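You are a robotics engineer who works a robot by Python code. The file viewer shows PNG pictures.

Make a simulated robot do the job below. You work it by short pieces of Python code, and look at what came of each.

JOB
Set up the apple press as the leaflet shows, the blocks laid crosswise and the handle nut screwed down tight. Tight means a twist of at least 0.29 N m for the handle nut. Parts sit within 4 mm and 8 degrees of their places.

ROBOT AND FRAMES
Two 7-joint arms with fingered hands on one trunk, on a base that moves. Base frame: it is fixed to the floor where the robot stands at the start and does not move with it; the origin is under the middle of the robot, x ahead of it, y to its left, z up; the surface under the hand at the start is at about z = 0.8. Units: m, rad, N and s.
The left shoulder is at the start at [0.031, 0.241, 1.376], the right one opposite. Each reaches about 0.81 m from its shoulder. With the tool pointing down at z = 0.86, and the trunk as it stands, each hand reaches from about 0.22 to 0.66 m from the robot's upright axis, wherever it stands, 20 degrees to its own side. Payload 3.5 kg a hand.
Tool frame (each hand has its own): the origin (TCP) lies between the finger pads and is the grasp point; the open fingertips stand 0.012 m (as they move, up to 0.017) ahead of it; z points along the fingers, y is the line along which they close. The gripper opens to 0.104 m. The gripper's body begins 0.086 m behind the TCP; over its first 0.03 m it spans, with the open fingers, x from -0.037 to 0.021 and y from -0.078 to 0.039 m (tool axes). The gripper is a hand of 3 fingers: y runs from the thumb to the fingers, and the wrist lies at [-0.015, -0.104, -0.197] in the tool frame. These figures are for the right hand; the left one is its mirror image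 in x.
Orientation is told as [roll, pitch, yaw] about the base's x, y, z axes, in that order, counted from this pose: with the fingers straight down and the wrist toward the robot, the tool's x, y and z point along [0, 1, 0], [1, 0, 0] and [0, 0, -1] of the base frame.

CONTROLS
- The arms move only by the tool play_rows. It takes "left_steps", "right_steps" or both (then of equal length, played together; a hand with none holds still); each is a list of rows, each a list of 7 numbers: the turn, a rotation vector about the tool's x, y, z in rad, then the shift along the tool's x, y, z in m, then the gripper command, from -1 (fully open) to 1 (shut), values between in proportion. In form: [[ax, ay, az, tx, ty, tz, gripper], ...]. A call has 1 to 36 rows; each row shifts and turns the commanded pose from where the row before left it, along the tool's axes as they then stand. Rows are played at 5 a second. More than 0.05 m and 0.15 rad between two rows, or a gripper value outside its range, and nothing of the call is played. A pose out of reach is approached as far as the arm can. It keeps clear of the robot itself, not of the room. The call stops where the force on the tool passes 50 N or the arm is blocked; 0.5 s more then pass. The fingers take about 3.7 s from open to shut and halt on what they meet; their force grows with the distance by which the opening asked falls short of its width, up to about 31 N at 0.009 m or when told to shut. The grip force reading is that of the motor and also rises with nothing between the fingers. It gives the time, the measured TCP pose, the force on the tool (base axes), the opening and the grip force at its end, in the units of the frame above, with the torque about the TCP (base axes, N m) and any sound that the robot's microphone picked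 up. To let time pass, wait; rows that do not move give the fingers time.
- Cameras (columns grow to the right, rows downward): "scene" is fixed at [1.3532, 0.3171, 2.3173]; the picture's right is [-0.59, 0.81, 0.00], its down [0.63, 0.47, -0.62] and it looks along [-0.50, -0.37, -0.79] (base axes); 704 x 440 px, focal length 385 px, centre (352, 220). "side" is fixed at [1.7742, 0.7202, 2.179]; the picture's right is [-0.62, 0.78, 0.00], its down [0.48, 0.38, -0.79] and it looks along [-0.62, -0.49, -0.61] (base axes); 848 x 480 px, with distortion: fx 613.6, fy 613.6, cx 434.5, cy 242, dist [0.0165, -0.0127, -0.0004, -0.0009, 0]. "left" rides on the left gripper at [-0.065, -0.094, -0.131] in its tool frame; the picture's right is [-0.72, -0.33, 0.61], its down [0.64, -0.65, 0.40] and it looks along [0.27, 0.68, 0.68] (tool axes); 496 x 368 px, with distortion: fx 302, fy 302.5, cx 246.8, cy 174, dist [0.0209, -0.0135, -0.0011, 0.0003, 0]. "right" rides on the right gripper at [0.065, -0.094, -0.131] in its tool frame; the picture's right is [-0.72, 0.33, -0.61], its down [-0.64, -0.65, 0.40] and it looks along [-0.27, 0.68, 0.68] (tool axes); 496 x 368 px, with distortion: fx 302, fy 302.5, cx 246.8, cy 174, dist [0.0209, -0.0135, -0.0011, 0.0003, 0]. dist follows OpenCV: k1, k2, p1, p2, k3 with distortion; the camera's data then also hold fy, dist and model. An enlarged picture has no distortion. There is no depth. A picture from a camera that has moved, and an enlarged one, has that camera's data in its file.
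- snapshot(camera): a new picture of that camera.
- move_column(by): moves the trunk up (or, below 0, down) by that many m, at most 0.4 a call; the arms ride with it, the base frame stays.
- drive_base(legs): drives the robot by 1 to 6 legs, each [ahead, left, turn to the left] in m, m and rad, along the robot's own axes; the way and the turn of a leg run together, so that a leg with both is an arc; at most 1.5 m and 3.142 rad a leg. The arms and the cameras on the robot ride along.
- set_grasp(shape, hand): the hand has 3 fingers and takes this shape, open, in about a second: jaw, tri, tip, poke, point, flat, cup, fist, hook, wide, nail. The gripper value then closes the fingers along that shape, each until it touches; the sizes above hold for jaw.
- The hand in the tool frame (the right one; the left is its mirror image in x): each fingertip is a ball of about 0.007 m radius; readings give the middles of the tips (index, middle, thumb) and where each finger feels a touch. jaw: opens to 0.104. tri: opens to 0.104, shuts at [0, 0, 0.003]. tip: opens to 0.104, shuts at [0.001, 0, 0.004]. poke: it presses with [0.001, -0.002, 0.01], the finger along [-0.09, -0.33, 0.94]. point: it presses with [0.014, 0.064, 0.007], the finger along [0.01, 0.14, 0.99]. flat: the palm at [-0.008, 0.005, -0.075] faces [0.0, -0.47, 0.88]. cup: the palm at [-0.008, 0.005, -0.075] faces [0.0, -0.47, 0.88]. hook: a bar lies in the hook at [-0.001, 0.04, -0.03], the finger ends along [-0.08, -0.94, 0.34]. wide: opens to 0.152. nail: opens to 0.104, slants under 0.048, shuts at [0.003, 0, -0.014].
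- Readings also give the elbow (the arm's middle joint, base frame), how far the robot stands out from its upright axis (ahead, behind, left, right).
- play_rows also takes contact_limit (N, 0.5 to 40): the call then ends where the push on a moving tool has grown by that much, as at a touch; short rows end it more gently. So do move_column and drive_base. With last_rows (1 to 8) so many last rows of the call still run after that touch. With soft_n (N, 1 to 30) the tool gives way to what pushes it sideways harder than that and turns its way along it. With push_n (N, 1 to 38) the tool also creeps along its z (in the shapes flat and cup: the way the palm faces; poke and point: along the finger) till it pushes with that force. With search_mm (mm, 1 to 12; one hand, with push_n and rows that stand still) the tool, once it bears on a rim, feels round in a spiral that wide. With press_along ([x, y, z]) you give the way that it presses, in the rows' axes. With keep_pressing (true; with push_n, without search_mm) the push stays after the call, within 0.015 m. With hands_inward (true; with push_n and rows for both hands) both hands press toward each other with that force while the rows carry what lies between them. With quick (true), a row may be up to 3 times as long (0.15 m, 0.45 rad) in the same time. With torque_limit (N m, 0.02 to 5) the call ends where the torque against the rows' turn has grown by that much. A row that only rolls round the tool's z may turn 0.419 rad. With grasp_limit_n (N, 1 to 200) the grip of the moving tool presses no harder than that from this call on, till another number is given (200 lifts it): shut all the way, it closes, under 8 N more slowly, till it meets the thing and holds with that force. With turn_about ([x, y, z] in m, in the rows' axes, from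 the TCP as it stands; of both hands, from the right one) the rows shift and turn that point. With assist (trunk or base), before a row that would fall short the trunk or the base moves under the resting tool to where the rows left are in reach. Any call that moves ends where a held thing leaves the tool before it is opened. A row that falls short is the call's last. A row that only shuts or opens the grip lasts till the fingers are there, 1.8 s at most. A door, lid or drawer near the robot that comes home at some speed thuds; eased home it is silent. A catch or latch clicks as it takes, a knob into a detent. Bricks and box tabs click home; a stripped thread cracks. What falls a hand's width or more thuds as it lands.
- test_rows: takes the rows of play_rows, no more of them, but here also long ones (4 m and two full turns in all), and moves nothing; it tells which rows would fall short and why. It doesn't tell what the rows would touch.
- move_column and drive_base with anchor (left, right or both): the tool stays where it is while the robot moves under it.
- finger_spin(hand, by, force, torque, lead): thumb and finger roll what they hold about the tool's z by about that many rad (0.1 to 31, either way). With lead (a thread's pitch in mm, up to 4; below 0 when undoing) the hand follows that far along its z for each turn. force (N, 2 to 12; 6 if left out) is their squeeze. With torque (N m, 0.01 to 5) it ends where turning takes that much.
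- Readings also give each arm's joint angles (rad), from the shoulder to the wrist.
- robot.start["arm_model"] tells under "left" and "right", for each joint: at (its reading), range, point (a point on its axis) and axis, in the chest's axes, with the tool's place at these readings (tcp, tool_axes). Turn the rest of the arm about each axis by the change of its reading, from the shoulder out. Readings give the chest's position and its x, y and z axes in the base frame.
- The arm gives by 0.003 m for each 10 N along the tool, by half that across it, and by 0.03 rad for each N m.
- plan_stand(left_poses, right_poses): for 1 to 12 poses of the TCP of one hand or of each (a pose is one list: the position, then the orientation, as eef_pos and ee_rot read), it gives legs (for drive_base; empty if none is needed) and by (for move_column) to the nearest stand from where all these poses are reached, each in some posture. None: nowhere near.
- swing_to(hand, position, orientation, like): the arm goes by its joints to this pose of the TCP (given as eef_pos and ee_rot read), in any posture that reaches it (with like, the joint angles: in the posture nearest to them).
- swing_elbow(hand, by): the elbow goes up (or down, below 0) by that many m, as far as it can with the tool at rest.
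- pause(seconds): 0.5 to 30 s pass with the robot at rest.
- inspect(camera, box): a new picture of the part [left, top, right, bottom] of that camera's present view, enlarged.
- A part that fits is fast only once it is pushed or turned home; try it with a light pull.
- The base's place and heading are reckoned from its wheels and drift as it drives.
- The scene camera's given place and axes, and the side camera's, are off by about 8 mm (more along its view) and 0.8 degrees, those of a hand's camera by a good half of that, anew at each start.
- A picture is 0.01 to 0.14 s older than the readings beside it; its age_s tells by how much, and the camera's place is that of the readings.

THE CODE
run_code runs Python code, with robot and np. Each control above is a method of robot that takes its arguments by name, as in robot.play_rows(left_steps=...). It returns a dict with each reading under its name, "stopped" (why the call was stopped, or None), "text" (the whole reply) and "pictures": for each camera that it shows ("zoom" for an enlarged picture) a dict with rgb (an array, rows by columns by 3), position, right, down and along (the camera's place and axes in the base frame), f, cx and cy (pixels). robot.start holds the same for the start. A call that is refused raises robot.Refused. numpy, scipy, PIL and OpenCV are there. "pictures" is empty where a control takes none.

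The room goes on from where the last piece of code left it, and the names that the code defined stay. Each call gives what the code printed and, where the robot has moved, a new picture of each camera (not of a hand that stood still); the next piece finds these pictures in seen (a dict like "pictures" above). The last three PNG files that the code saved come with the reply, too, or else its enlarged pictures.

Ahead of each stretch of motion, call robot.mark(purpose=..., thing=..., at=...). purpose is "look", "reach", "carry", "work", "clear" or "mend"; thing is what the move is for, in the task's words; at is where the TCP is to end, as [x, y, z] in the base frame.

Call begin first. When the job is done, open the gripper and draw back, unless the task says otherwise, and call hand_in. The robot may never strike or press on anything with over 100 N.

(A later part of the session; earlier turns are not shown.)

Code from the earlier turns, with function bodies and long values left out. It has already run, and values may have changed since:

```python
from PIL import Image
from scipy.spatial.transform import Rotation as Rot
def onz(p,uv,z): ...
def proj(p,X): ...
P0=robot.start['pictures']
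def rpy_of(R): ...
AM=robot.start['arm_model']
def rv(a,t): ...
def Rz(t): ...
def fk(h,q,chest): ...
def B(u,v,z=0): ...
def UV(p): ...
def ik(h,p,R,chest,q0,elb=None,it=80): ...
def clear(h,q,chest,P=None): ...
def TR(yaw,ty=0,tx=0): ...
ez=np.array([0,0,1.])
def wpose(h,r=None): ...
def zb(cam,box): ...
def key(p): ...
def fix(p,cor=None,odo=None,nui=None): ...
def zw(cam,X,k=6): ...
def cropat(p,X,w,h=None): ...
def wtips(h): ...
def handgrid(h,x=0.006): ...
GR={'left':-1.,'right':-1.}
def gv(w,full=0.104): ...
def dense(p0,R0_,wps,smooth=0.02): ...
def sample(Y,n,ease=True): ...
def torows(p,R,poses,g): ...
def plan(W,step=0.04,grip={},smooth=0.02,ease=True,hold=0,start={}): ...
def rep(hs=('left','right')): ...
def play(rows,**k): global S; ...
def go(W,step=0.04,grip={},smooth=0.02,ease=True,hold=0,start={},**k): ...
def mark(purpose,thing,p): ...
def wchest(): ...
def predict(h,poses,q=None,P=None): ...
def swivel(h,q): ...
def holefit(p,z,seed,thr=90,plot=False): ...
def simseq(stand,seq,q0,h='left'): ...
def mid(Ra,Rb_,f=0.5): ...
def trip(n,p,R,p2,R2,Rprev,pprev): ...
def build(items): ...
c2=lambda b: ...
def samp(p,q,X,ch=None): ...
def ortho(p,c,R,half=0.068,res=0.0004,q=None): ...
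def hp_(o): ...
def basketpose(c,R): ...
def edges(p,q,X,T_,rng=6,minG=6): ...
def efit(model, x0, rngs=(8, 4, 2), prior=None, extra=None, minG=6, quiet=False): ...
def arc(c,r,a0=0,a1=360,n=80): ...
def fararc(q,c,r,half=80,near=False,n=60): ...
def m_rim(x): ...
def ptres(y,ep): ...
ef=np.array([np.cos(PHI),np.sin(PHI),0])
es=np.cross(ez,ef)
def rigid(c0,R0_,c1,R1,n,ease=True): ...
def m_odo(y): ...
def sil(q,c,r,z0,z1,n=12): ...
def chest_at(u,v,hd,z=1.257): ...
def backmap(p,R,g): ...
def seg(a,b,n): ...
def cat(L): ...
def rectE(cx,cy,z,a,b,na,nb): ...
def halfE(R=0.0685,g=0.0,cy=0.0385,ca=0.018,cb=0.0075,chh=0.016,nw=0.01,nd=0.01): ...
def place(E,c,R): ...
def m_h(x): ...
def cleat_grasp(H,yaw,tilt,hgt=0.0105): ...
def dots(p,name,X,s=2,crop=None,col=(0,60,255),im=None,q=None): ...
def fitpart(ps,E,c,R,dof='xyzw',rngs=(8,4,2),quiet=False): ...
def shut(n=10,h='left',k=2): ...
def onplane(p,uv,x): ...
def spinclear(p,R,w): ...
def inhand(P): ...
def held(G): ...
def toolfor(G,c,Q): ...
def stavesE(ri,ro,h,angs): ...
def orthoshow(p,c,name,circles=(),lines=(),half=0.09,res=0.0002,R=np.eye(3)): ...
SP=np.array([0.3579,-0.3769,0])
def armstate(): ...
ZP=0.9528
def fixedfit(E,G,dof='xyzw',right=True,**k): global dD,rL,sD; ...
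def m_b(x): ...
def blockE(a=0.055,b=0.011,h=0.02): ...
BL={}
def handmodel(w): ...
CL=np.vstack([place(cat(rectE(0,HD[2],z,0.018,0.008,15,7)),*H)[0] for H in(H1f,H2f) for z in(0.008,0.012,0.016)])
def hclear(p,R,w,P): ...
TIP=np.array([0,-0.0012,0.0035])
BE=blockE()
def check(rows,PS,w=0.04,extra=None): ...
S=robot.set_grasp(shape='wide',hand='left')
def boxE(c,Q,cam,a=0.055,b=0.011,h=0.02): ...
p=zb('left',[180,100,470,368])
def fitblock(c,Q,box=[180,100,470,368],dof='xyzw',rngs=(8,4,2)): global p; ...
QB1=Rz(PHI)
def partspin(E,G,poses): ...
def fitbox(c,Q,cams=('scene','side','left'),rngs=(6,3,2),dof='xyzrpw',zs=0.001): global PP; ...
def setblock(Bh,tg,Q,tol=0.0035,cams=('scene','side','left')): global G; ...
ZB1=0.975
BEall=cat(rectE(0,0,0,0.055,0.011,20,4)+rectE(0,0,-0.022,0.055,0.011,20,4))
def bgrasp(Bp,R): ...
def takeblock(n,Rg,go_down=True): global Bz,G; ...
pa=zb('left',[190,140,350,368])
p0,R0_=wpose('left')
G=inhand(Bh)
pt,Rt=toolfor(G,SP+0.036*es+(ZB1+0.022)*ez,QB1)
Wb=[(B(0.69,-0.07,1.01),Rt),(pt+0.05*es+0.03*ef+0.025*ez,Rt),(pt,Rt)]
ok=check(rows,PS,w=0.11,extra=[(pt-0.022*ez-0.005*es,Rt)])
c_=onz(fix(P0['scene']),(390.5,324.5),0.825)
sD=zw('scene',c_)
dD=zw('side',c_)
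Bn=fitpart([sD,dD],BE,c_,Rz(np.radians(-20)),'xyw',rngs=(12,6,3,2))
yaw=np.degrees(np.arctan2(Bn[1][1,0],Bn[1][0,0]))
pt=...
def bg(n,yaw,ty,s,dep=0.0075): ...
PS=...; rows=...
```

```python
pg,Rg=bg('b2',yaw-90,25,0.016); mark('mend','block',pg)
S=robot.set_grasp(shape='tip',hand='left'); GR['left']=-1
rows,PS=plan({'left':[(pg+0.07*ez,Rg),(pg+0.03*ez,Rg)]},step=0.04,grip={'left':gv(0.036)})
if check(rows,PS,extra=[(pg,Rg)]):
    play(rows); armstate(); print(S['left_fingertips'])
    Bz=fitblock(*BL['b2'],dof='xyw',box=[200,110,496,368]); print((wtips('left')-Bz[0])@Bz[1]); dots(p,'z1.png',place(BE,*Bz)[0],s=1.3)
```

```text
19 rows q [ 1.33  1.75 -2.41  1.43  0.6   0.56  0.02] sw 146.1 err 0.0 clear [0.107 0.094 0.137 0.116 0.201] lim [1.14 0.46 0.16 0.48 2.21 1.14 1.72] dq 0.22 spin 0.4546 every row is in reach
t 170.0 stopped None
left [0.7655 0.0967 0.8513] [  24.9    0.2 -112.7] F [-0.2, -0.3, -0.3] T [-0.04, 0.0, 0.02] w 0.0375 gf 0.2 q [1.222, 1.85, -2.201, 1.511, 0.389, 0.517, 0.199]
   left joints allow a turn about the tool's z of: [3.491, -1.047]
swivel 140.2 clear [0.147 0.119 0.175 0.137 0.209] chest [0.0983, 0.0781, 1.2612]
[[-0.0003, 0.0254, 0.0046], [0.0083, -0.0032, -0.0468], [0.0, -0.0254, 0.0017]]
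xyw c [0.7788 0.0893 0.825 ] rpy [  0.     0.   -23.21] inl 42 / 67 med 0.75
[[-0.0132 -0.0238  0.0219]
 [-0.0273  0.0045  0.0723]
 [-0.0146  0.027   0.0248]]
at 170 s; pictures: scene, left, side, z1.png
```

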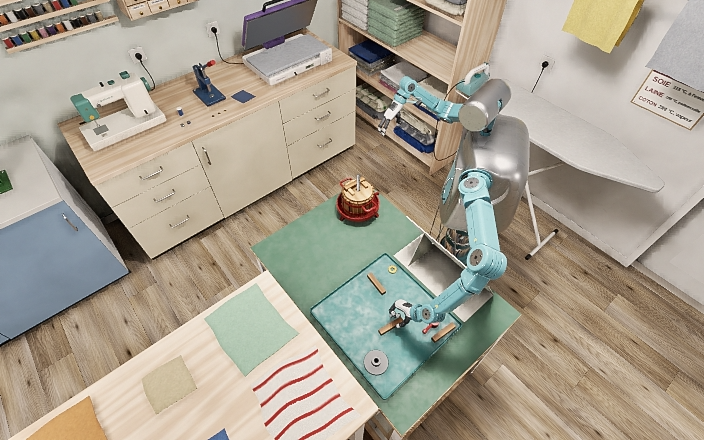

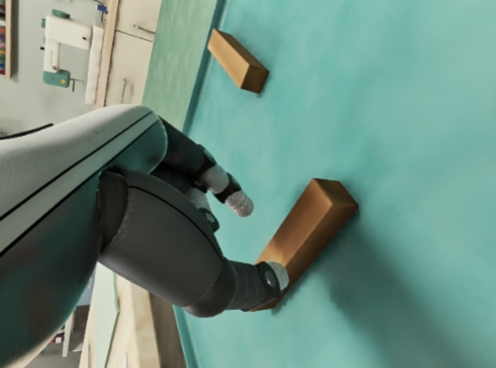

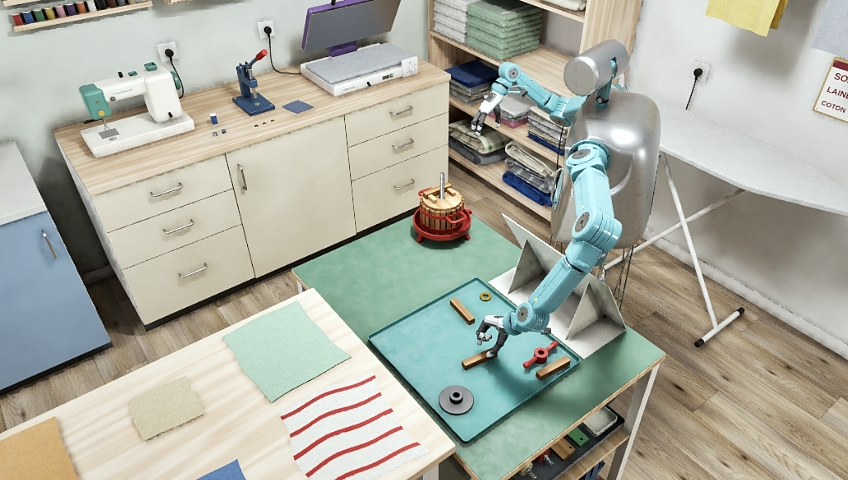

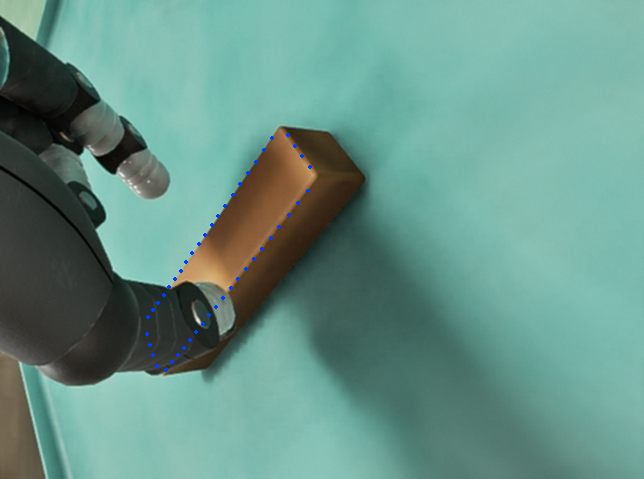

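```python
BOX=[200,110,496,368]
def pinchblock(n,Rg,s,dep=0.008,tol=0.002):
    global Bz,G
    Bz=fitblock(*BL[n],dof='xyz',box=BOX); xd=Bz[1][:,0]*np.sign(Bz[1][:,0]@(-Rg[:,2]))
    pg=Bz[0]-dep*ez+s*xd-Rg@TIP
    go({'left':[(pg+0.014*ez,Rg),(pg,Rg)]},step=0.011,smooth=0.004,hold=1)
    Bz=fitblock(*Bz,dof='xyz',box=BOX,rngs=(10,5,3,2)); t_=(wtips('left')-Bz[0])[[0,2]]@Bz[1]; print(t_)
    ok=abs(abs(t_[:,0].mean())-s)<tol and -0.013<t_[:,2].mean()<-0.006
    if ok:
        shut(7,k=2); Bz=fitblock(*Bz,dof='xyw',box=BOX,rngs=(10,5,3,2)); print((wtips('left')-Bz[0])[[0,2]]@Bz[1]); G=inhand(Bz)
    dots(p,'z1.png',place(boxE(*Bz,fix(p)['position']),*Bz)[0],s=1.3); return ok
print(pinchblock('b2',Rg,0.016))
```

```text
xyz c [0.7796 0.0875 0.8229] rpy [  0.     0.   -22.73] inl 42 / 67 med 0.25
t 171.4 stopped None
left [0.7616 0.0933 0.8185] [  25.2   -0.2 -112.5] F [0.4, -0.3, 0.5] T [-0.01, -0.01, -0.03] w 0.0375 gf 0.0 q [1.232, 1.721, -2.354, 1.433, 0.705, 0.574, -0.056]
   left joints allow a turn about the tool's z of: [3.491, -1.92]
xyz c [0.7776 0.0903 0.8249] rpy [  0.     0.   -22.73] inl 31 / 67 med 0.25
[[-0.0141 -0.0289 -0.0106]
 [-0.0152  0.0219 -0.0081]]
t 173.4 stopped None
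left [0.7616 0.0936 0.8184] [  25.2   -0.2 -112.5] F [-0.2, -0.3, -0.9] T [-0.02, 0.03, 0.04] w 0.0219 gf 7.4 q [1.232, 1.723, -2.354, 1.433, 0.703, 0.574, -0.054]
   left_mean force: [-0.05, 0.14, 0.0]
   left_touch: [[0.0006, 0.0118, 0.0029], -, [-0.0009, -0.0101, 0.0024]]
   right_mean force: [-0.15, -0.11, 0.17]
   left joints allow a turn about the tool's z of: [3.491, -1.92]
[[0.0005, 0.0173, 0.0032], [0.0089, -0.0035, -0.0541], [0.0006, -0.0157, 0.0023]]
xyw c [0.7777 0.0891 0.8249] rpy [  0.     0.   -25.72] inl 15 / 67 med 1.25
[[-0.0137 -0.0201 -0.0092]
 [-0.0158  0.0128 -0.0084]]
True
at 173 s; pictures: scene, left, side, z1.png
```

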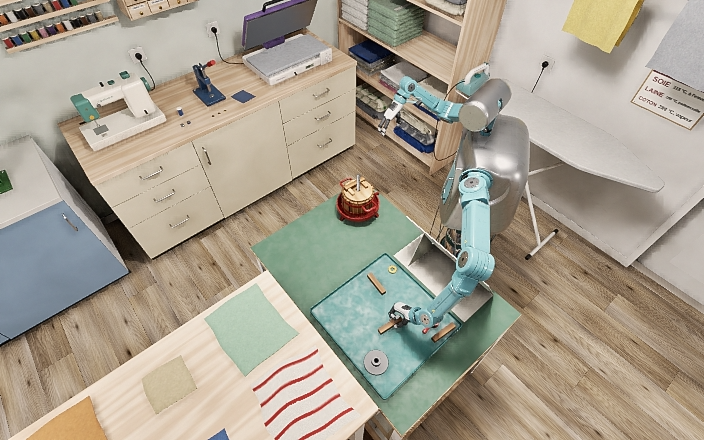

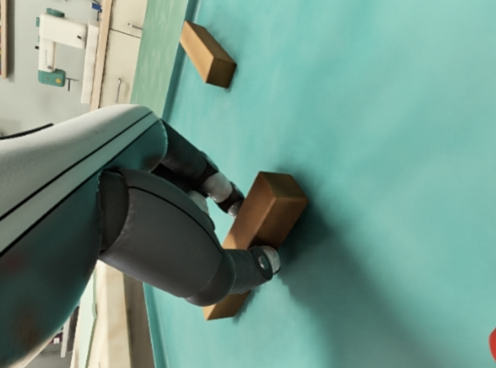

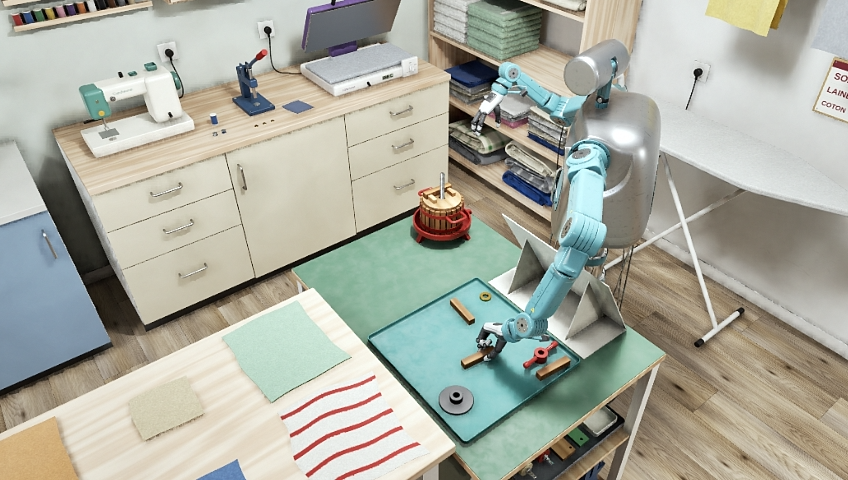

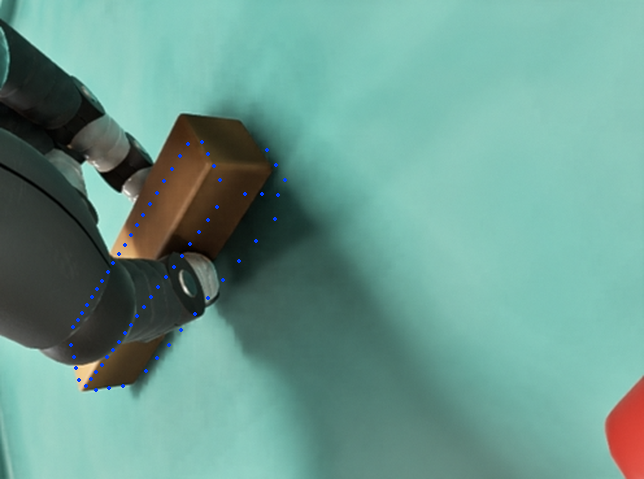

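```python
pp,RR=wpose('left'); Q=BL['b2'][1]; G=inhand((pp+RR@np.array([0,0.0008,0.003])+0.015*Q[:,0]+0.009*ez,Q))
mark('carry','block',SP+0.031*es-0.016*ef+0.97*ez)
go({'left':[(pp+0.035*ez,None)]},step=0.01,hold=1)
def score(ps,qs,Es,c,Q):
    n=0
    for p,q,E in zip(ps,qs,Es):
        X,T_=place(E,c,Q); e=edges(p,q,X,T_,3); d=np.abs(((proj(q,X)-e[0])*e[1]).sum(1)); n+=((d<1.0)&e[2]).sum()
    return n
def fitbox(c,Q,cams=('scene','side','left'),rngs=(6,3,2),dof='xyzrpw',starts=((0,0),)):
    global PP,LOFF
    PP=[zw(k,c) if k in('scene','side') else zb(k,[180,100,470,368] if k=='left' else [120,0,270,90]) for k in cams]; QQ=[fix(p) for p in PP]
    EE=[boxE(c,Q,q['position']) for q in QQ]; idx=['xyzrpw'.index(k) for k in dof]; n=len(idx); best=None; tp=wpose('left')[0]
    for a,b in starts:
        D=Rz(np.radians(b))@rv(Q[:,1],np.radians(a)); c1=tp+D@(c-tp); Q1=D@Q
        def pz(x): y=np.zeros(6); y[idx]=x[:n]; return c1+y[:3],Rot.from_rotvec(y[3:]*10).as_matrix()@Q1
        def model(x):
            c2,Q2=pz(x); return [(p,q,*place(E,c2+(x[n:] if p['cam']=='left' else 0),Q2)) for p,q,E in zip(PP,QQ,EE)]
        x=efit(model,np.zeros(n+3),rngs,extra=lambda y:np.repeat(y[n:]/np.array([0.01,0.01,0.005]),12),quiet=True); c2,Q2=pz(x)
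        sc=[int(score([p],[q],[E],c2+(x[n:] if p['cam']=='left' else 0),Q2)) for p,q,E in zip(PP,QQ,EE)]
        if best is None or sum(sc)>sum(best[0]): best=(sc,c2,Q2,x[n:],model(x))
    sc,c2,Q2,LOFF,M=best
    print('block ef,es,z',((c2-SP)@np.stack([ef,es,ez],1)).round(4),'rpy',Rot.from_matrix(Q2).as_euler('xyz',degrees=True).round(1),'left offset',LOFF,'inl',sc)
    ims=[dots(p,'z1.png',X,s=2.6 if p['cam']=='scene' else 2.1,crop=cropat(p,c2,*((105,85) if p['cam']=='scene' else (130,105)))) if p['cam'] in('scene','side') else dots(p,'z1.png',X,s=1.2) for p,q,X,_ in M]
    W=Image.new('RGB',(sum(i.width for i in ims),max(i.height for i in ims)));x0=0
    for i in ims: W.paste(i,(x0,0)); x0+=i.width
    W.save('z1.png'); return c2,Q2
MS=[(a,b) for a in(-5,0,5,10) for b in(-3,0,3)]
Bh=fitbox(*held(G),starts=MS,rngs=(8,4,2)); print((wtips('left')-Bh[0]-LOFF)[[0,2]]@Bh[1])
```

```text
t 174.9 stopped None
left [0.7619 0.0919 0.8514] [  25.2   -0.2 -112.5] F [-0.2, 0.7, 0.0] T [0.0, 0.02, 0.01] w 0.0219 gf 8.1 q [1.049, 1.826, -2.093, 1.534, 0.557, 0.529, 0.072]
   left_touch: [[0.0, 0.0128, 0.0027], -, [-0.0003, -0.0105, 0.0027]]
   left joints allow a turn about the tool's z of: [3.491, -0.698]
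block ef,es,z [0.2638 0.5646 0.8565] rpy [  0.2   2.4 -20.2] left offset [ 0.0025 -0.0013  0.0005] inl [57, 42, 37]
[[-0.0179 -0.0153 -0.0089]
 [-0.0169  0.0177 -0.0082]]
at 175 s; pictures: scene, left, side, z1.png
```

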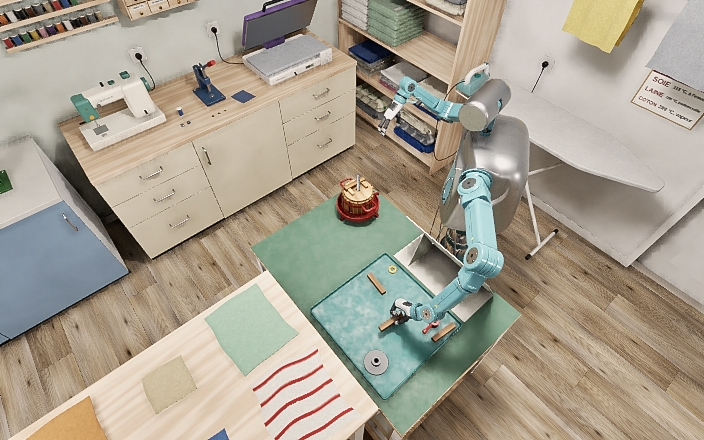

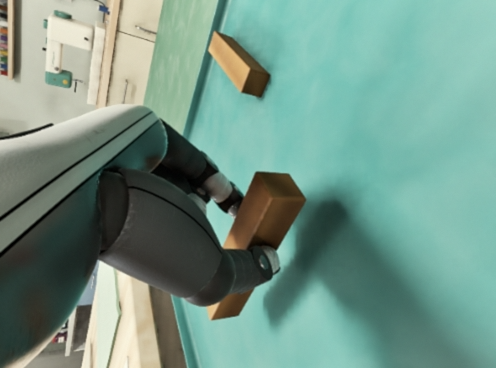

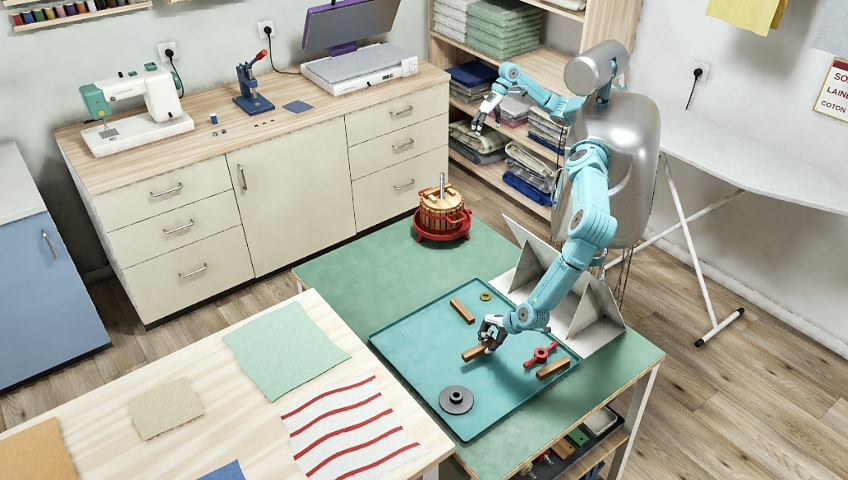

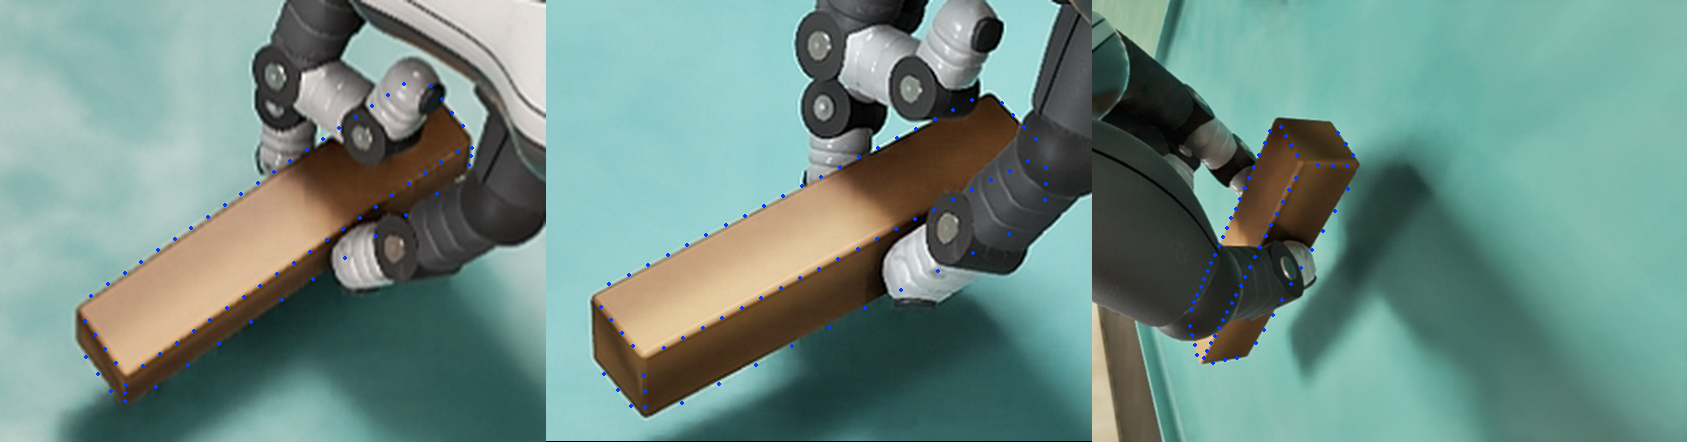

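```python
G=inhand((Bh[0]+LOFF,Bh[1])); pt,Rt=toolfor(G,SP+0.042*es+(ZB1+0.021)*ez,QB1); p0,R0_=wpose('left')
Wb=[(p0+[0,-0.04,0.05],None),(B(0.70,-0.11,1.0),Rt),(pt+0.05*es+0.04*ef+0.015*ez,Rt),(pt,Rt)]
rows,PS=plan({'left':Wb},step=0.033,smooth=0.02)
ok=check(rows,PS,w=0.022,extra=[(pt-0.021*ez-0.011*es,Rt)]); print(partspin(BEall,G,PS['left']))
if ok:
    play(rows); armstate(); Bh=fitbox(*held(G),starts=[(a,b) for a in(0,3) for b in(-2,0,2)]); print((wtips('left')-Bh[0]-LOFF)[[0,2]]@Bh[1])
```

```text
26 rows q [-1.13  2.55  0.94  2.05  0.59 -1.12  1.26] sw 118.9 err 0.143 clear [0.155 0.099 0.103 0.05  0.155] lim [0.02 0.02 0.54 0.3  2.22 0.87 1.74] dq 0.28 spin 0.006 every row is in reach
0.023116198017248926
at 175 s; pictures: scene, side
```

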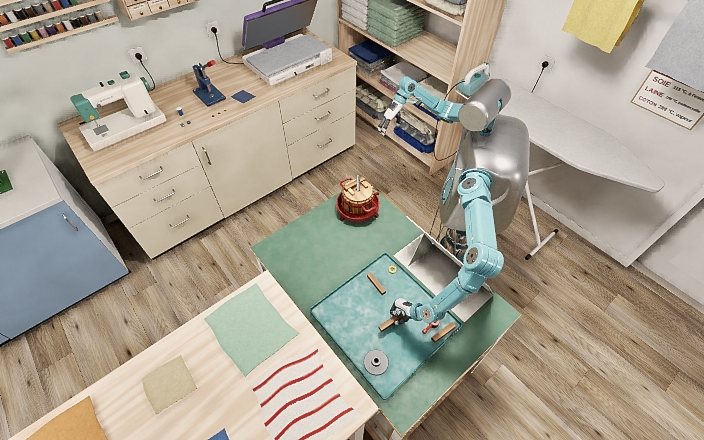

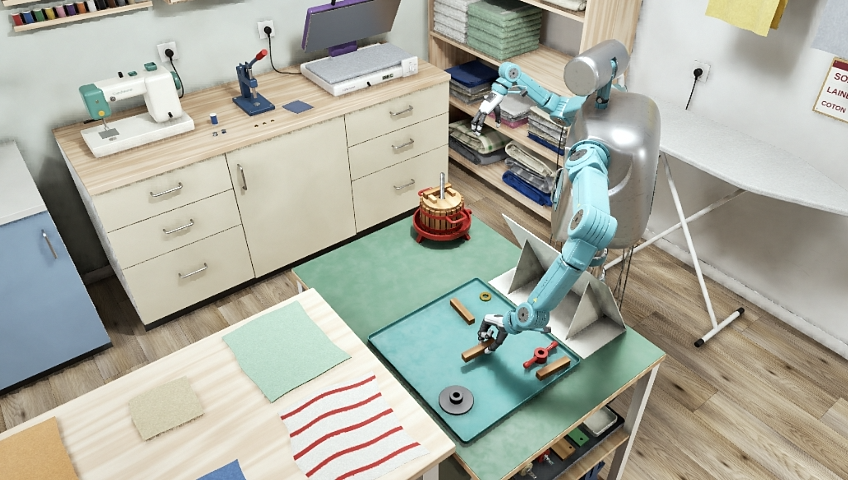

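```python
def simq(Wb,q0=None,step=0.033,smooth=0.02,start=None,tag=''):
    rows,PS=plan({'left':Wb},step=step,smooth=smooth,start={'left':start} if start else {}); q=np.array(S['left_joint angles']) if q0 is None else q0; ch=wchest(); Q=[];cl=[];em=0
    for p_,R_ in PS['left']: q,e,_=ik('left',p_,R_,ch,q); Q.append(q); cl.append(clear('left',q,ch)); em=max(em,e)
    Q=np.array(Q); rg=np.array(AM['left']['range']); m=np.minimum(Q-rg[:,0],rg[:,1]-Q).min(0)
    print(tag,'q',q.round(2),'sw',swivel('left',q),'err',round(em,3),'cl',np.min(cl,0).round(2),'lim',m.round(1),'dq',np.abs(np.diff(Q,axis=0)).max().round(2)); return q
def swung(by,q=None):
    q=np.array(S['left_joint angles']) if q is None else q; ch=wchest(); p_,R_,pts,_=fk('left',q,ch); z=pts[3][2]+by
    for k in range(60):
        if abs(pts[3][2]-z)<0.002: break
        q,e,pts=ik('left',p_,R_,ch,q,elb=pts[3]+np.sign(z-pts[3][2])*0.006*ez,it=22)
    return q
tail=[(pt+0.05*es+0.04*ef+0.015*ez,Rt),(pt,Rt)]
WA=[(p0+[0,-0.04,0.05],None),(B(0.70,-0.11,1.0),Rt)]+tail
WB=[(B(0.74,0.15,0.87),None),(B(0.73,-0.02,0.89),Rt),(B(0.66,-0.14,0.98),Rt)]+tail
for by in(0,-0.03,-0.06):
    q0=swung(by); print(by,q0.round(2),swivel('left',q0))
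    simq(WA,q0,tag='A'); simq(WB,q0,tag='B')
```

```text
0 [ 1.05  1.83 -2.09  1.53  0.56  0.53  0.07] 144.5
A q [-1.13  2.55  0.98  2.1   0.64 -1.14  1.21] sw 117.6 err 0.112 cl [0.15 0.1  0.1  0.05 0.15] lim [0.  0.  0.5 0.3 2.2 0.9 1.8] dq 0.28
B q [-1.13  2.55  0.98  2.1   0.64 -1.14  1.21] sw 117.6 err 0.112 cl [0.14 0.1  0.1  0.06 0.16] lim [0.  0.  0.5 0.3 2.2 0.9 1.4] dq 0.94
-0.03 [ 1.2   1.85 -2.19  1.53  0.43  0.5   0.16] 140.5
A q [-1.13  2.55  0.98  2.1   0.64 -1.14  1.21] sw 117.6 err 0.112 cl [0.15 0.1  0.1  0.05 0.15] lim [0.  0.  0.4 0.3 2.2 0.9 1.7] dq 0.3
B q [-1.13  2.55  0.98  2.1   0.64 -1.14  1.21] sw 117.6 err 0.112 cl [0.14 0.1  0.1  0.06 0.16] lim [0.  0.  0.4 0.3 2.  0.9 1.1] dq 0.99
-0.06 [ 1.2   1.85 -2.19  1.53  0.43  0.5   0.16] 140.5
A q [-1.13  2.55  0.98  2.1   0.64 -1.14  1.21] sw 117.6 err 0.112 cl [0.15 0.1  0.1  0.05 0.15] lim [0.  0.  0.4 0.3 2.2 0.9 1.7] dq 0.3
B q [-1.13  2.55  0.98  2.1   0.64 -1.14  1.21] sw 117.6 err 0.112 cl [0.14 0.1  0.1  0.06 0.16] lim [0.  0.  0.4 0.3 2.  0.9 1.1] dq 0.99
at 175 s; pictures: none, as the robot has not moved
```

```python
def swung(by,q=None):
    q=np.array(S['left_joint angles']) if q is None else np.array(q); ch=wchest(); p_,R_,pts,ax=fk('left',q,ch); z=pts[3][2]+by
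    for k in range(200):
        _,_,pts,ax=fk('left',q,ch)
        if abs(pts[3][2]-z)<0.002: break
        J=np.vstack([np.cross(ax,p_-pts).T,ax.T]); n=np.linalg.svd(J)[2][-1]; dz=(np.cross(ax,pts[3]-pts)[:3,2]@n[:3])
        q,e,_=ik('left',p_,R_,ch,q+0.02*n*np.sign(dz*(z-pts[3][2])))
    return q
for by in(-0.03,-0.05,-0.07):
    q0=swung(by); print(by,q0.round(2),swivel('left',q0))
    simq(WA,q0,tag='A'); simq(WB,q0,tag='B')
```

```text
-0.03 [ 1.55  1.95 -2.36  1.53 -0.03  0.47  0.5 ] 127.6
A q [-1.13  2.55  0.98  2.1   0.64 -1.14  1.21] sw 117.6 err 0.112 cl [0.14 0.1  0.1  0.05 0.15] lim [0.  0.  0.3 0.3 2.2 0.9 1.4] dq 0.35
B q [ 0.63  0.24 -0.74  2.08 -2.84  1.66  2.98] sw 33.4 err 0.088 cl [-0.05 -0.05  0.1   0.06  0.16] lim [1.4 0.6 0.2 0.3 0.  0.3 0. ] dq 0.99
-0.05 [ 1.74  2.03 -2.4   1.53 -0.36  0.49  0.75] 118.4
A q [-1.13  2.55  0.98  2.1   0.64 -1.14  1.21] sw 117.6 err 0.112 cl [0.12 0.09 0.1  0.05 0.15] lim [0.  0.  0.2 0.3 2.1 0.9 1. ] dq 0.46
B q [ 0.63  0.24 -0.74  2.08 -2.84  1.66  2.98] sw 33.4 err 0.088 cl [-0.05 -0.05  0.1   0.06  0.16] lim [1.2 0.6 0.2 0.3 0.  0.3 0. ] dq 0.84
-0.07 [ 1.88  2.1  -2.42  1.53 -0.62  0.54  0.93] 110.1
A q [ 0.63  0.24 -0.74  2.08 -2.84  1.66  2.98] sw 33.4 err 0.088 cl [-0.05 -0.05  0.1   0.05  0.15] lim [1.1 0.5 0.2 0.3 0.  0.3 0. ] dq 0.65
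B q [ 0.63  0.24 -0.74  2.08 -2.84  1.66  2.98] sw 33.4 err 0.088 cl [-0.05 -0.05  0.1   0.06  0.16] lim [1.1 0.5 0.1 0.3 0.  0.3 0. ] dq 0.7
at 175 s; pictures: none, as the robot has not moved
```

```python
def simpath(Wb,q0,start,step=0.036,smooth=0.02):
    Y,L=dense(*start,Wb,smooth); q=np.array(q0); ch=wchest(); Q=[q];cl=[];em=0
    for p_,R_ in sample(Y,int(L/step)+3):
        q,e,_=ik('left',p_,R_,ch,q,it=15); Q.append(q); em=max(em,e)
        if e>0.003: return None
    Q=np.array(Q); cl=np.min([clear('left',q,ch) for q in Q[::2]],0); rg=np.array(AM['left']['range']); m=np.minimum(Q-rg[:,0],rg[:,1]-Q)[1:].min(0)
    return dict(q=q,sw=swivel('left',q),cl=cl.min(),lim=m.min(),dq=np.abs(np.diff(Q,axis=0)).max(),L=L,JL=np.abs(np.diff(Q,axis=0)).sum())
def fmt(r): return 'fail' if r is None else f"q={r['q'].round(1)} sw={r['sw']} cl={r['cl']:.3f} lim={r['lim']:.2f} dq={r['dq']:.2f} L={r['L']:.2f} JL={r['JL']:.1f}"
for by in(0,-0.04,-0.07):
    q0=swung(by)
    for y1 in(-90,-75,-60):
        W_=[(B(0.73,0.20,0.90),TR(y1,25)),(B(0.72,0.0,0.95),TR(y1,25)),(B(0.66,-0.13,1.0),TR((y1-107)/2,26))]+tail
        print(by,y1,fmt(simpath(W_,q0,(p0,R0_))))
ch=wchest(); qs=np.array(S['left_joint angles']); pv=B(0.62,-0.15,1.01)
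for zz in(1.25,1.4):
    qe,e,_=ik('left',pv,Rt,ch,[1.7,0.9,-1.8,2.1,0.8,-1.0,0.8],elb=B(0.8,0.2,zz)); print(qe.round(2),swivel('left',qe))
    for f in np.linspace(0,1,7):
        q=qs+f*(qe-qs); a,b,_,_=fk('left',q,ch); print('  ',UV(a).round(3),np.degrees(rpy_of(b)).round(0),clear('left',q,ch).min().round(3))
    print(fmt(simpath(tail,qe,(pv,Rt))))
```

```text
0 -90 q=[ 1.7  0.5 -1.9  2.1  0.6 -1.3  1. ] sw=104.6 cl=0.067 lim=0.31 dq=0.20 L=0.76 JL=7.1
0 -75 q=[ 1.9  0.4 -2.2  2.1  0.7 -1.1  1.2] sw=120.8 cl=0.069 lim=0.02 dq=0.27 L=0.84 JL=9.5
0 -60 fail
-0.04 -90 q=[ 1.   0.5 -1.2  2.1  0.4 -1.6  0.4] sw=63.4 cl=0.017 lim=0.21 dq=0.22 L=0.76 JL=10.1
-0.04 -75 q=[ 1.4  0.5 -1.6  2.1  0.5 -1.4  0.7] sw=86.3 cl=0.074 lim=0.20 dq=0.15 L=0.84 JL=7.9
-0.04 -60 q=[ 1.6  0.5 -1.8  2.1  0.6 -1.3  0.9] sw=97.6 cl=0.083 lim=0.19 dq=0.14 L=0.93 JL=7.3
-0.07 -90 q=[ 0.8  0.4 -0.9  2.1  0.2 -1.6  0.2] sw=46.7 cl=-0.034 lim=0.16 dq=0.38 L=0.76 JL=14.3
-0.07 -75 q=[ 1.1  0.5 -1.3  2.1  0.4 -1.5  0.5] sw=67.7 cl=0.029 lim=0.16 dq=0.28 L=0.84 JL=10.9
-0.07 -60 q=[ 1.3  0.5 -1.5  2.1  0.5 -1.5  0.6] sw=78.8 cl=0.059 lim=0.15 dq=0.21 L=0.93 JL=9.8
[ 1.72  1.12 -1.88  2.01  0.77 -0.84  0.4 ] 98.9
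   [0.715 0.277 0.853] [  25.   -0. -112.] 0.122
   [0.722 0.185 0.843] [  24.   -2. -111.] 0.125
   [0.718 0.095 0.851] [  23.   -3. -109.] 0.13
   [0.705 0.014 0.876] [  23.   -3. -109.] 0.124
   [ 0.682 -0.056  0.913] [  23.   -3. -109.] 0.111
   [ 0.653 -0.111  0.959] [  24.   -2. -109.] 0.075
   [ 0.62 -0.15  1.01] [  28.   -0. -109.] 0.072
q=[ 1.6  0.5 -1.8  2.1  0.6 -1.3  0.9] sw=98.1 cl=0.062 lim=0.31 dq=0.11 L=0.22 JL=2.3
[ 2.19  0.94 -2.5   2.01  0.68 -0.62  0.76] 119.9
   [0.715 0.277 0.853] [  25.   -0. -112.] 0.122
   [0.701 0.173 0.832] [  20.   -4. -111.] 0.12
   [0.682 0.074 0.837] [  16.   -6. -110.] 0.125
   [ 0.662 -0.011  0.863] [  15.   -6. -111.] 0.101
   [ 0.642 -0.077  0.904] [  16.   -5. -112.] 0.091
   [ 0.627 -0.123  0.954] [  20.   -2. -111.] 0.065
   [ 0.62 -0.15  1.01] [  28.   -0. -109.] 0.072
q=[ 1.9  0.4 -2.2  2.1  0.7 -1.1  1.2] sw=121.4 cl=0.062 lim=0.08 dq=0.10 L=0.22 JL=2.6
at 175 s; pictures: none, as the robot has not moved
```

```python
W1=[(B(0.73,0.20,0.90),TR(-90,25)),(B(0.72,0.0,0.95),TR(-90,25))]
rows,PS=plan({'left':W1},step=0.03)
if check(rows,PS,w=0.022):
    play(rows); armstate()
    rows,PS=plan({'left':[(B(0.66,-0.13,1.0),TR(-100,26))]+tail},step=0.03)
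    if S['stopped'] is None and check(rows,PS,w=0.022,extra=[(pt-0.021*ez-0.011*es,Rt)]):
        play(rows); armstate(); Bh=fitbox(*held(G),starts=[(a,b) for a in(0,3) for b in(-2,0,2)]); print((wtips('left')-Bh[0]-LOFF)[[0,2]]@Bh[1])
```

```text
14 rows q [ 1.75  1.48 -2.11  1.97  0.63 -0.68  0.52] sw 103.3 err 0.0 clear [0.131 0.112 0.145 0.106 0.207] lim [1.22 0.64 0.44 0.51 2.13 1.33 2.48] dq 0.16 spin 0.3261 every row is in reach
t 178.1 stopped None
left [ 0.6965 -0.1754  0.9499] [ 24.9   0.3 -90.2] F [-0.1, -0.8, -0.8] T [-0.04, 0.0, 0.01] w 0.0219 gf 7.2 q [1.613, 1.489, -1.951, 1.972, 0.651, -0.691, 0.482]
   left_touch: [[0.0003, 0.0114, 0.0024], -, [-0.0005, -0.0101, 0.0026]]
   left joints allow a turn about the tool's z of: [3.491, -2.443]
swivel 102.0 clear [0.134 0.144 0.149 0.105 0.206] chest [0.0974, 0.078, 1.2619]
17 rows q [ 1.55  0.49 -1.83  1.99  0.53 -1.28  0.92] sw 98.5 err 0.0 clear [0.118 0.094 0.107 0.064 0.159] lim [1.27 0.89 0.62 0.3  2.12 0.69 2.08] dq 0.1 spin 0.006 every row is in reach
t 181.7 stopped None
left [ 0.3528 -0.3278  0.9903] [  27.5   -0.4 -109.5] F [0.4, -0.2, 0.0] T [0.01, 0.01, 0.01] w 0.0218 gf 7.0 q [1.614, 0.52, -1.824, 2.072, 0.588, -1.316, 0.925]
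   left_touch: [[-0.0004, 0.0122, 0.0027], -, [-0.0005, -0.0103, 0.0015]]
   left joints allow a turn about the tool's z of: [3.665, -2.094]
swivel 99.3 clear [0.127 0.107 0.166 0.169 0.22 ] chest [0.0986, 0.0764, 1.2586]
block ef,es,z [-0.0015  0.0425  0.9977] rpy [ -0.5   0.7 -16.6] left offset [-0.0001 -0.0008 -0.0005] inl [48, 45, 32]
[[-0.0168 -0.0134 -0.0097]
 [-0.0162  0.0197 -0.0095]]
at 182 s; pictures: scene, left, side, z1.png
```

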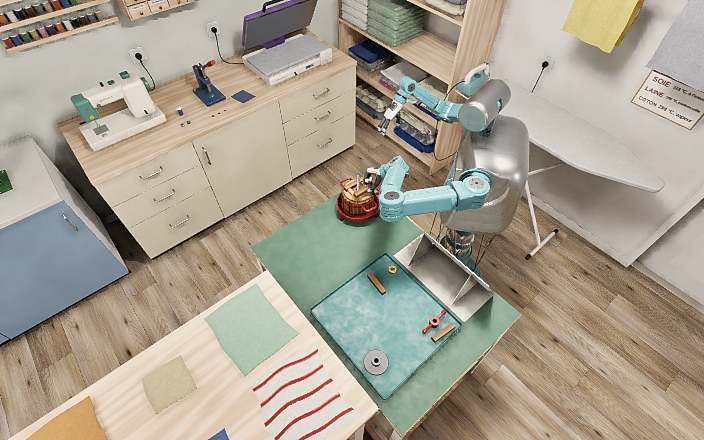

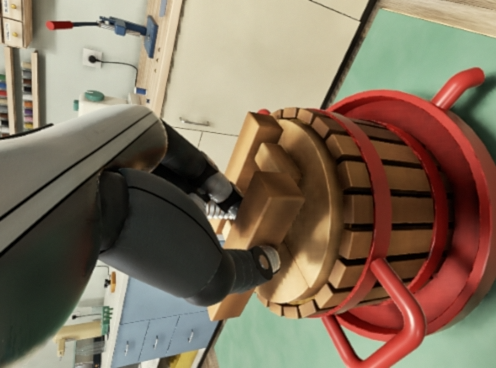

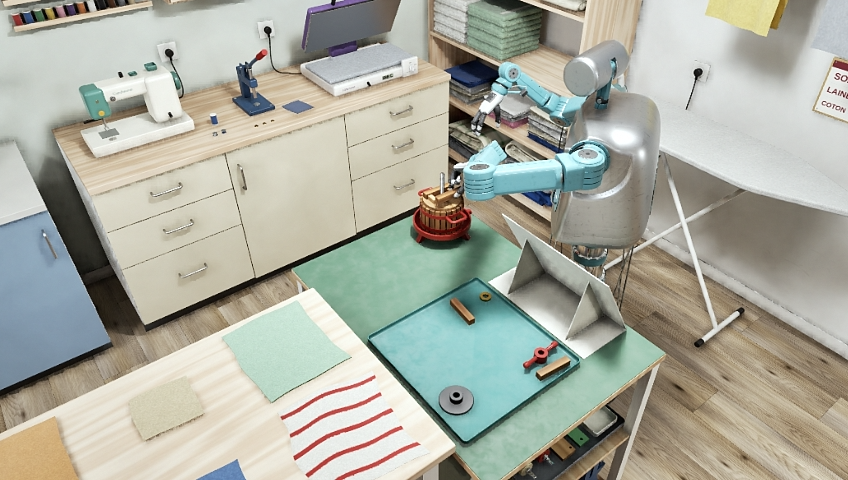

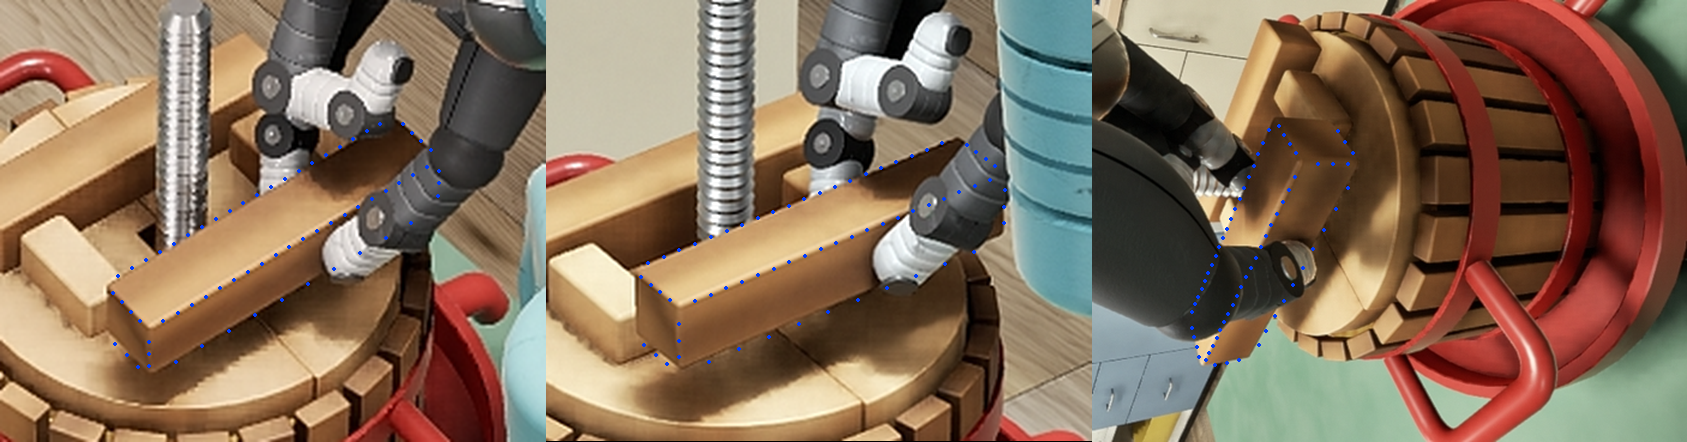

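```python
import inspect as _i, time
Bh=fitbox(*Bh)
```

```text
block ef,es,z [-0.0017  0.0423  0.9975] rpy [ -0.6   0.6 -16.6] left offset [ 0.     -0.0001 -0.    ] inl [50, 44, 33]
at 182 s; pictures: z1.png
```

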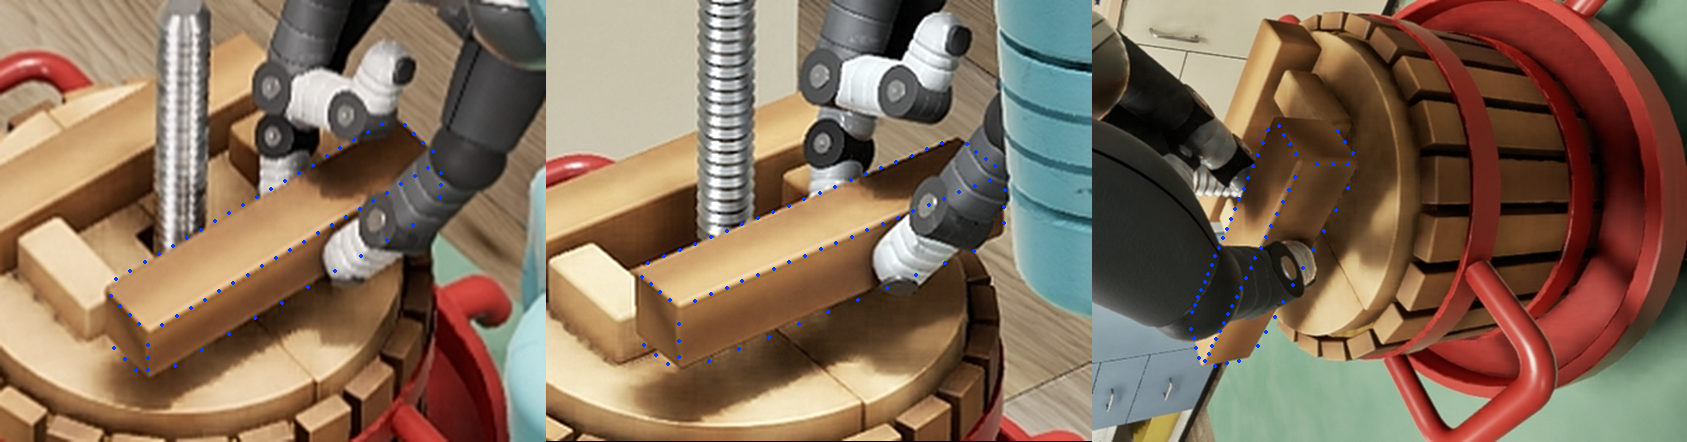

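```python
tg=SP+0.0312*es+ZB1*ez
mark('carry','block',toolfor(inhand(Bh),tg,QB1)[0])
Bh=setblock(Bh,tg,QB1)
print((wtips('left')-SP)@np.stack([ef,es,ez],1))
```

```text
t 183.1 stopped None
left [ 0.351  -0.3384  0.9721] [  28.4    0.2 -110. ] F [0.8, 0.1, -1.6] T [0.0, 0.04, 0.03] w 0.0218 gf 6.9 q [1.588, 0.483, -1.861, 2.0, 0.553, -1.279, 0.922]
   left_touch: [[0.0, 0.012, 0.0027], -, [-0.0002, -0.0096, 0.0009]]
   left joints allow a turn about the tool's z of: [3.491, -2.094]
block ef,es,z [0.0004 0.0316 0.98  ] rpy [ -0.5  -1.7 -15.8] left offset [ 0.0019 -0.0018 -0.0024] inl [42, 43, 38]
t 184.8 stopped stopped in row 5 (left hand): the force on the tool changed by as much as was asked; the commanded pose now lies on the row's line, as far along as the tool got
left [ 0.3507 -0.34    0.9659] [  28.4    0.2 -110.1] F [-1.0, -0.1, -0.1] T [-0.02, 0.0, 0.03] w 0.0201 gf 7.2 q [1.573, 0.478, -1.862, 1.988, 0.539, -1.272, 0.923]
   left_touch: [[-0.0006, 0.0121, 0.0031], -, [-0.0003, -0.0097, 0.0034]]
   left joints allow a turn about the tool's z of: [3.491, -2.269]
   stopped in row 5 (left hand): the force on the tool changed by as much as was asked; the commanded pose now lies on the row's line, as far along as the tool got
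block ef,es,z [-0.      0.0301  0.9735] rpy [ -2.2  -1.3 -16.8] left offset [ 0.0005 -0.0012 -0.0011] inl [42, 42, 43]
[[-0.0167  0.0158  0.9633]
 [-0.0369  0.0363  1.0212]
 [-0.0149  0.0487  0.9638]]
at 185 s; pictures: scene, left, side, z1.png
```

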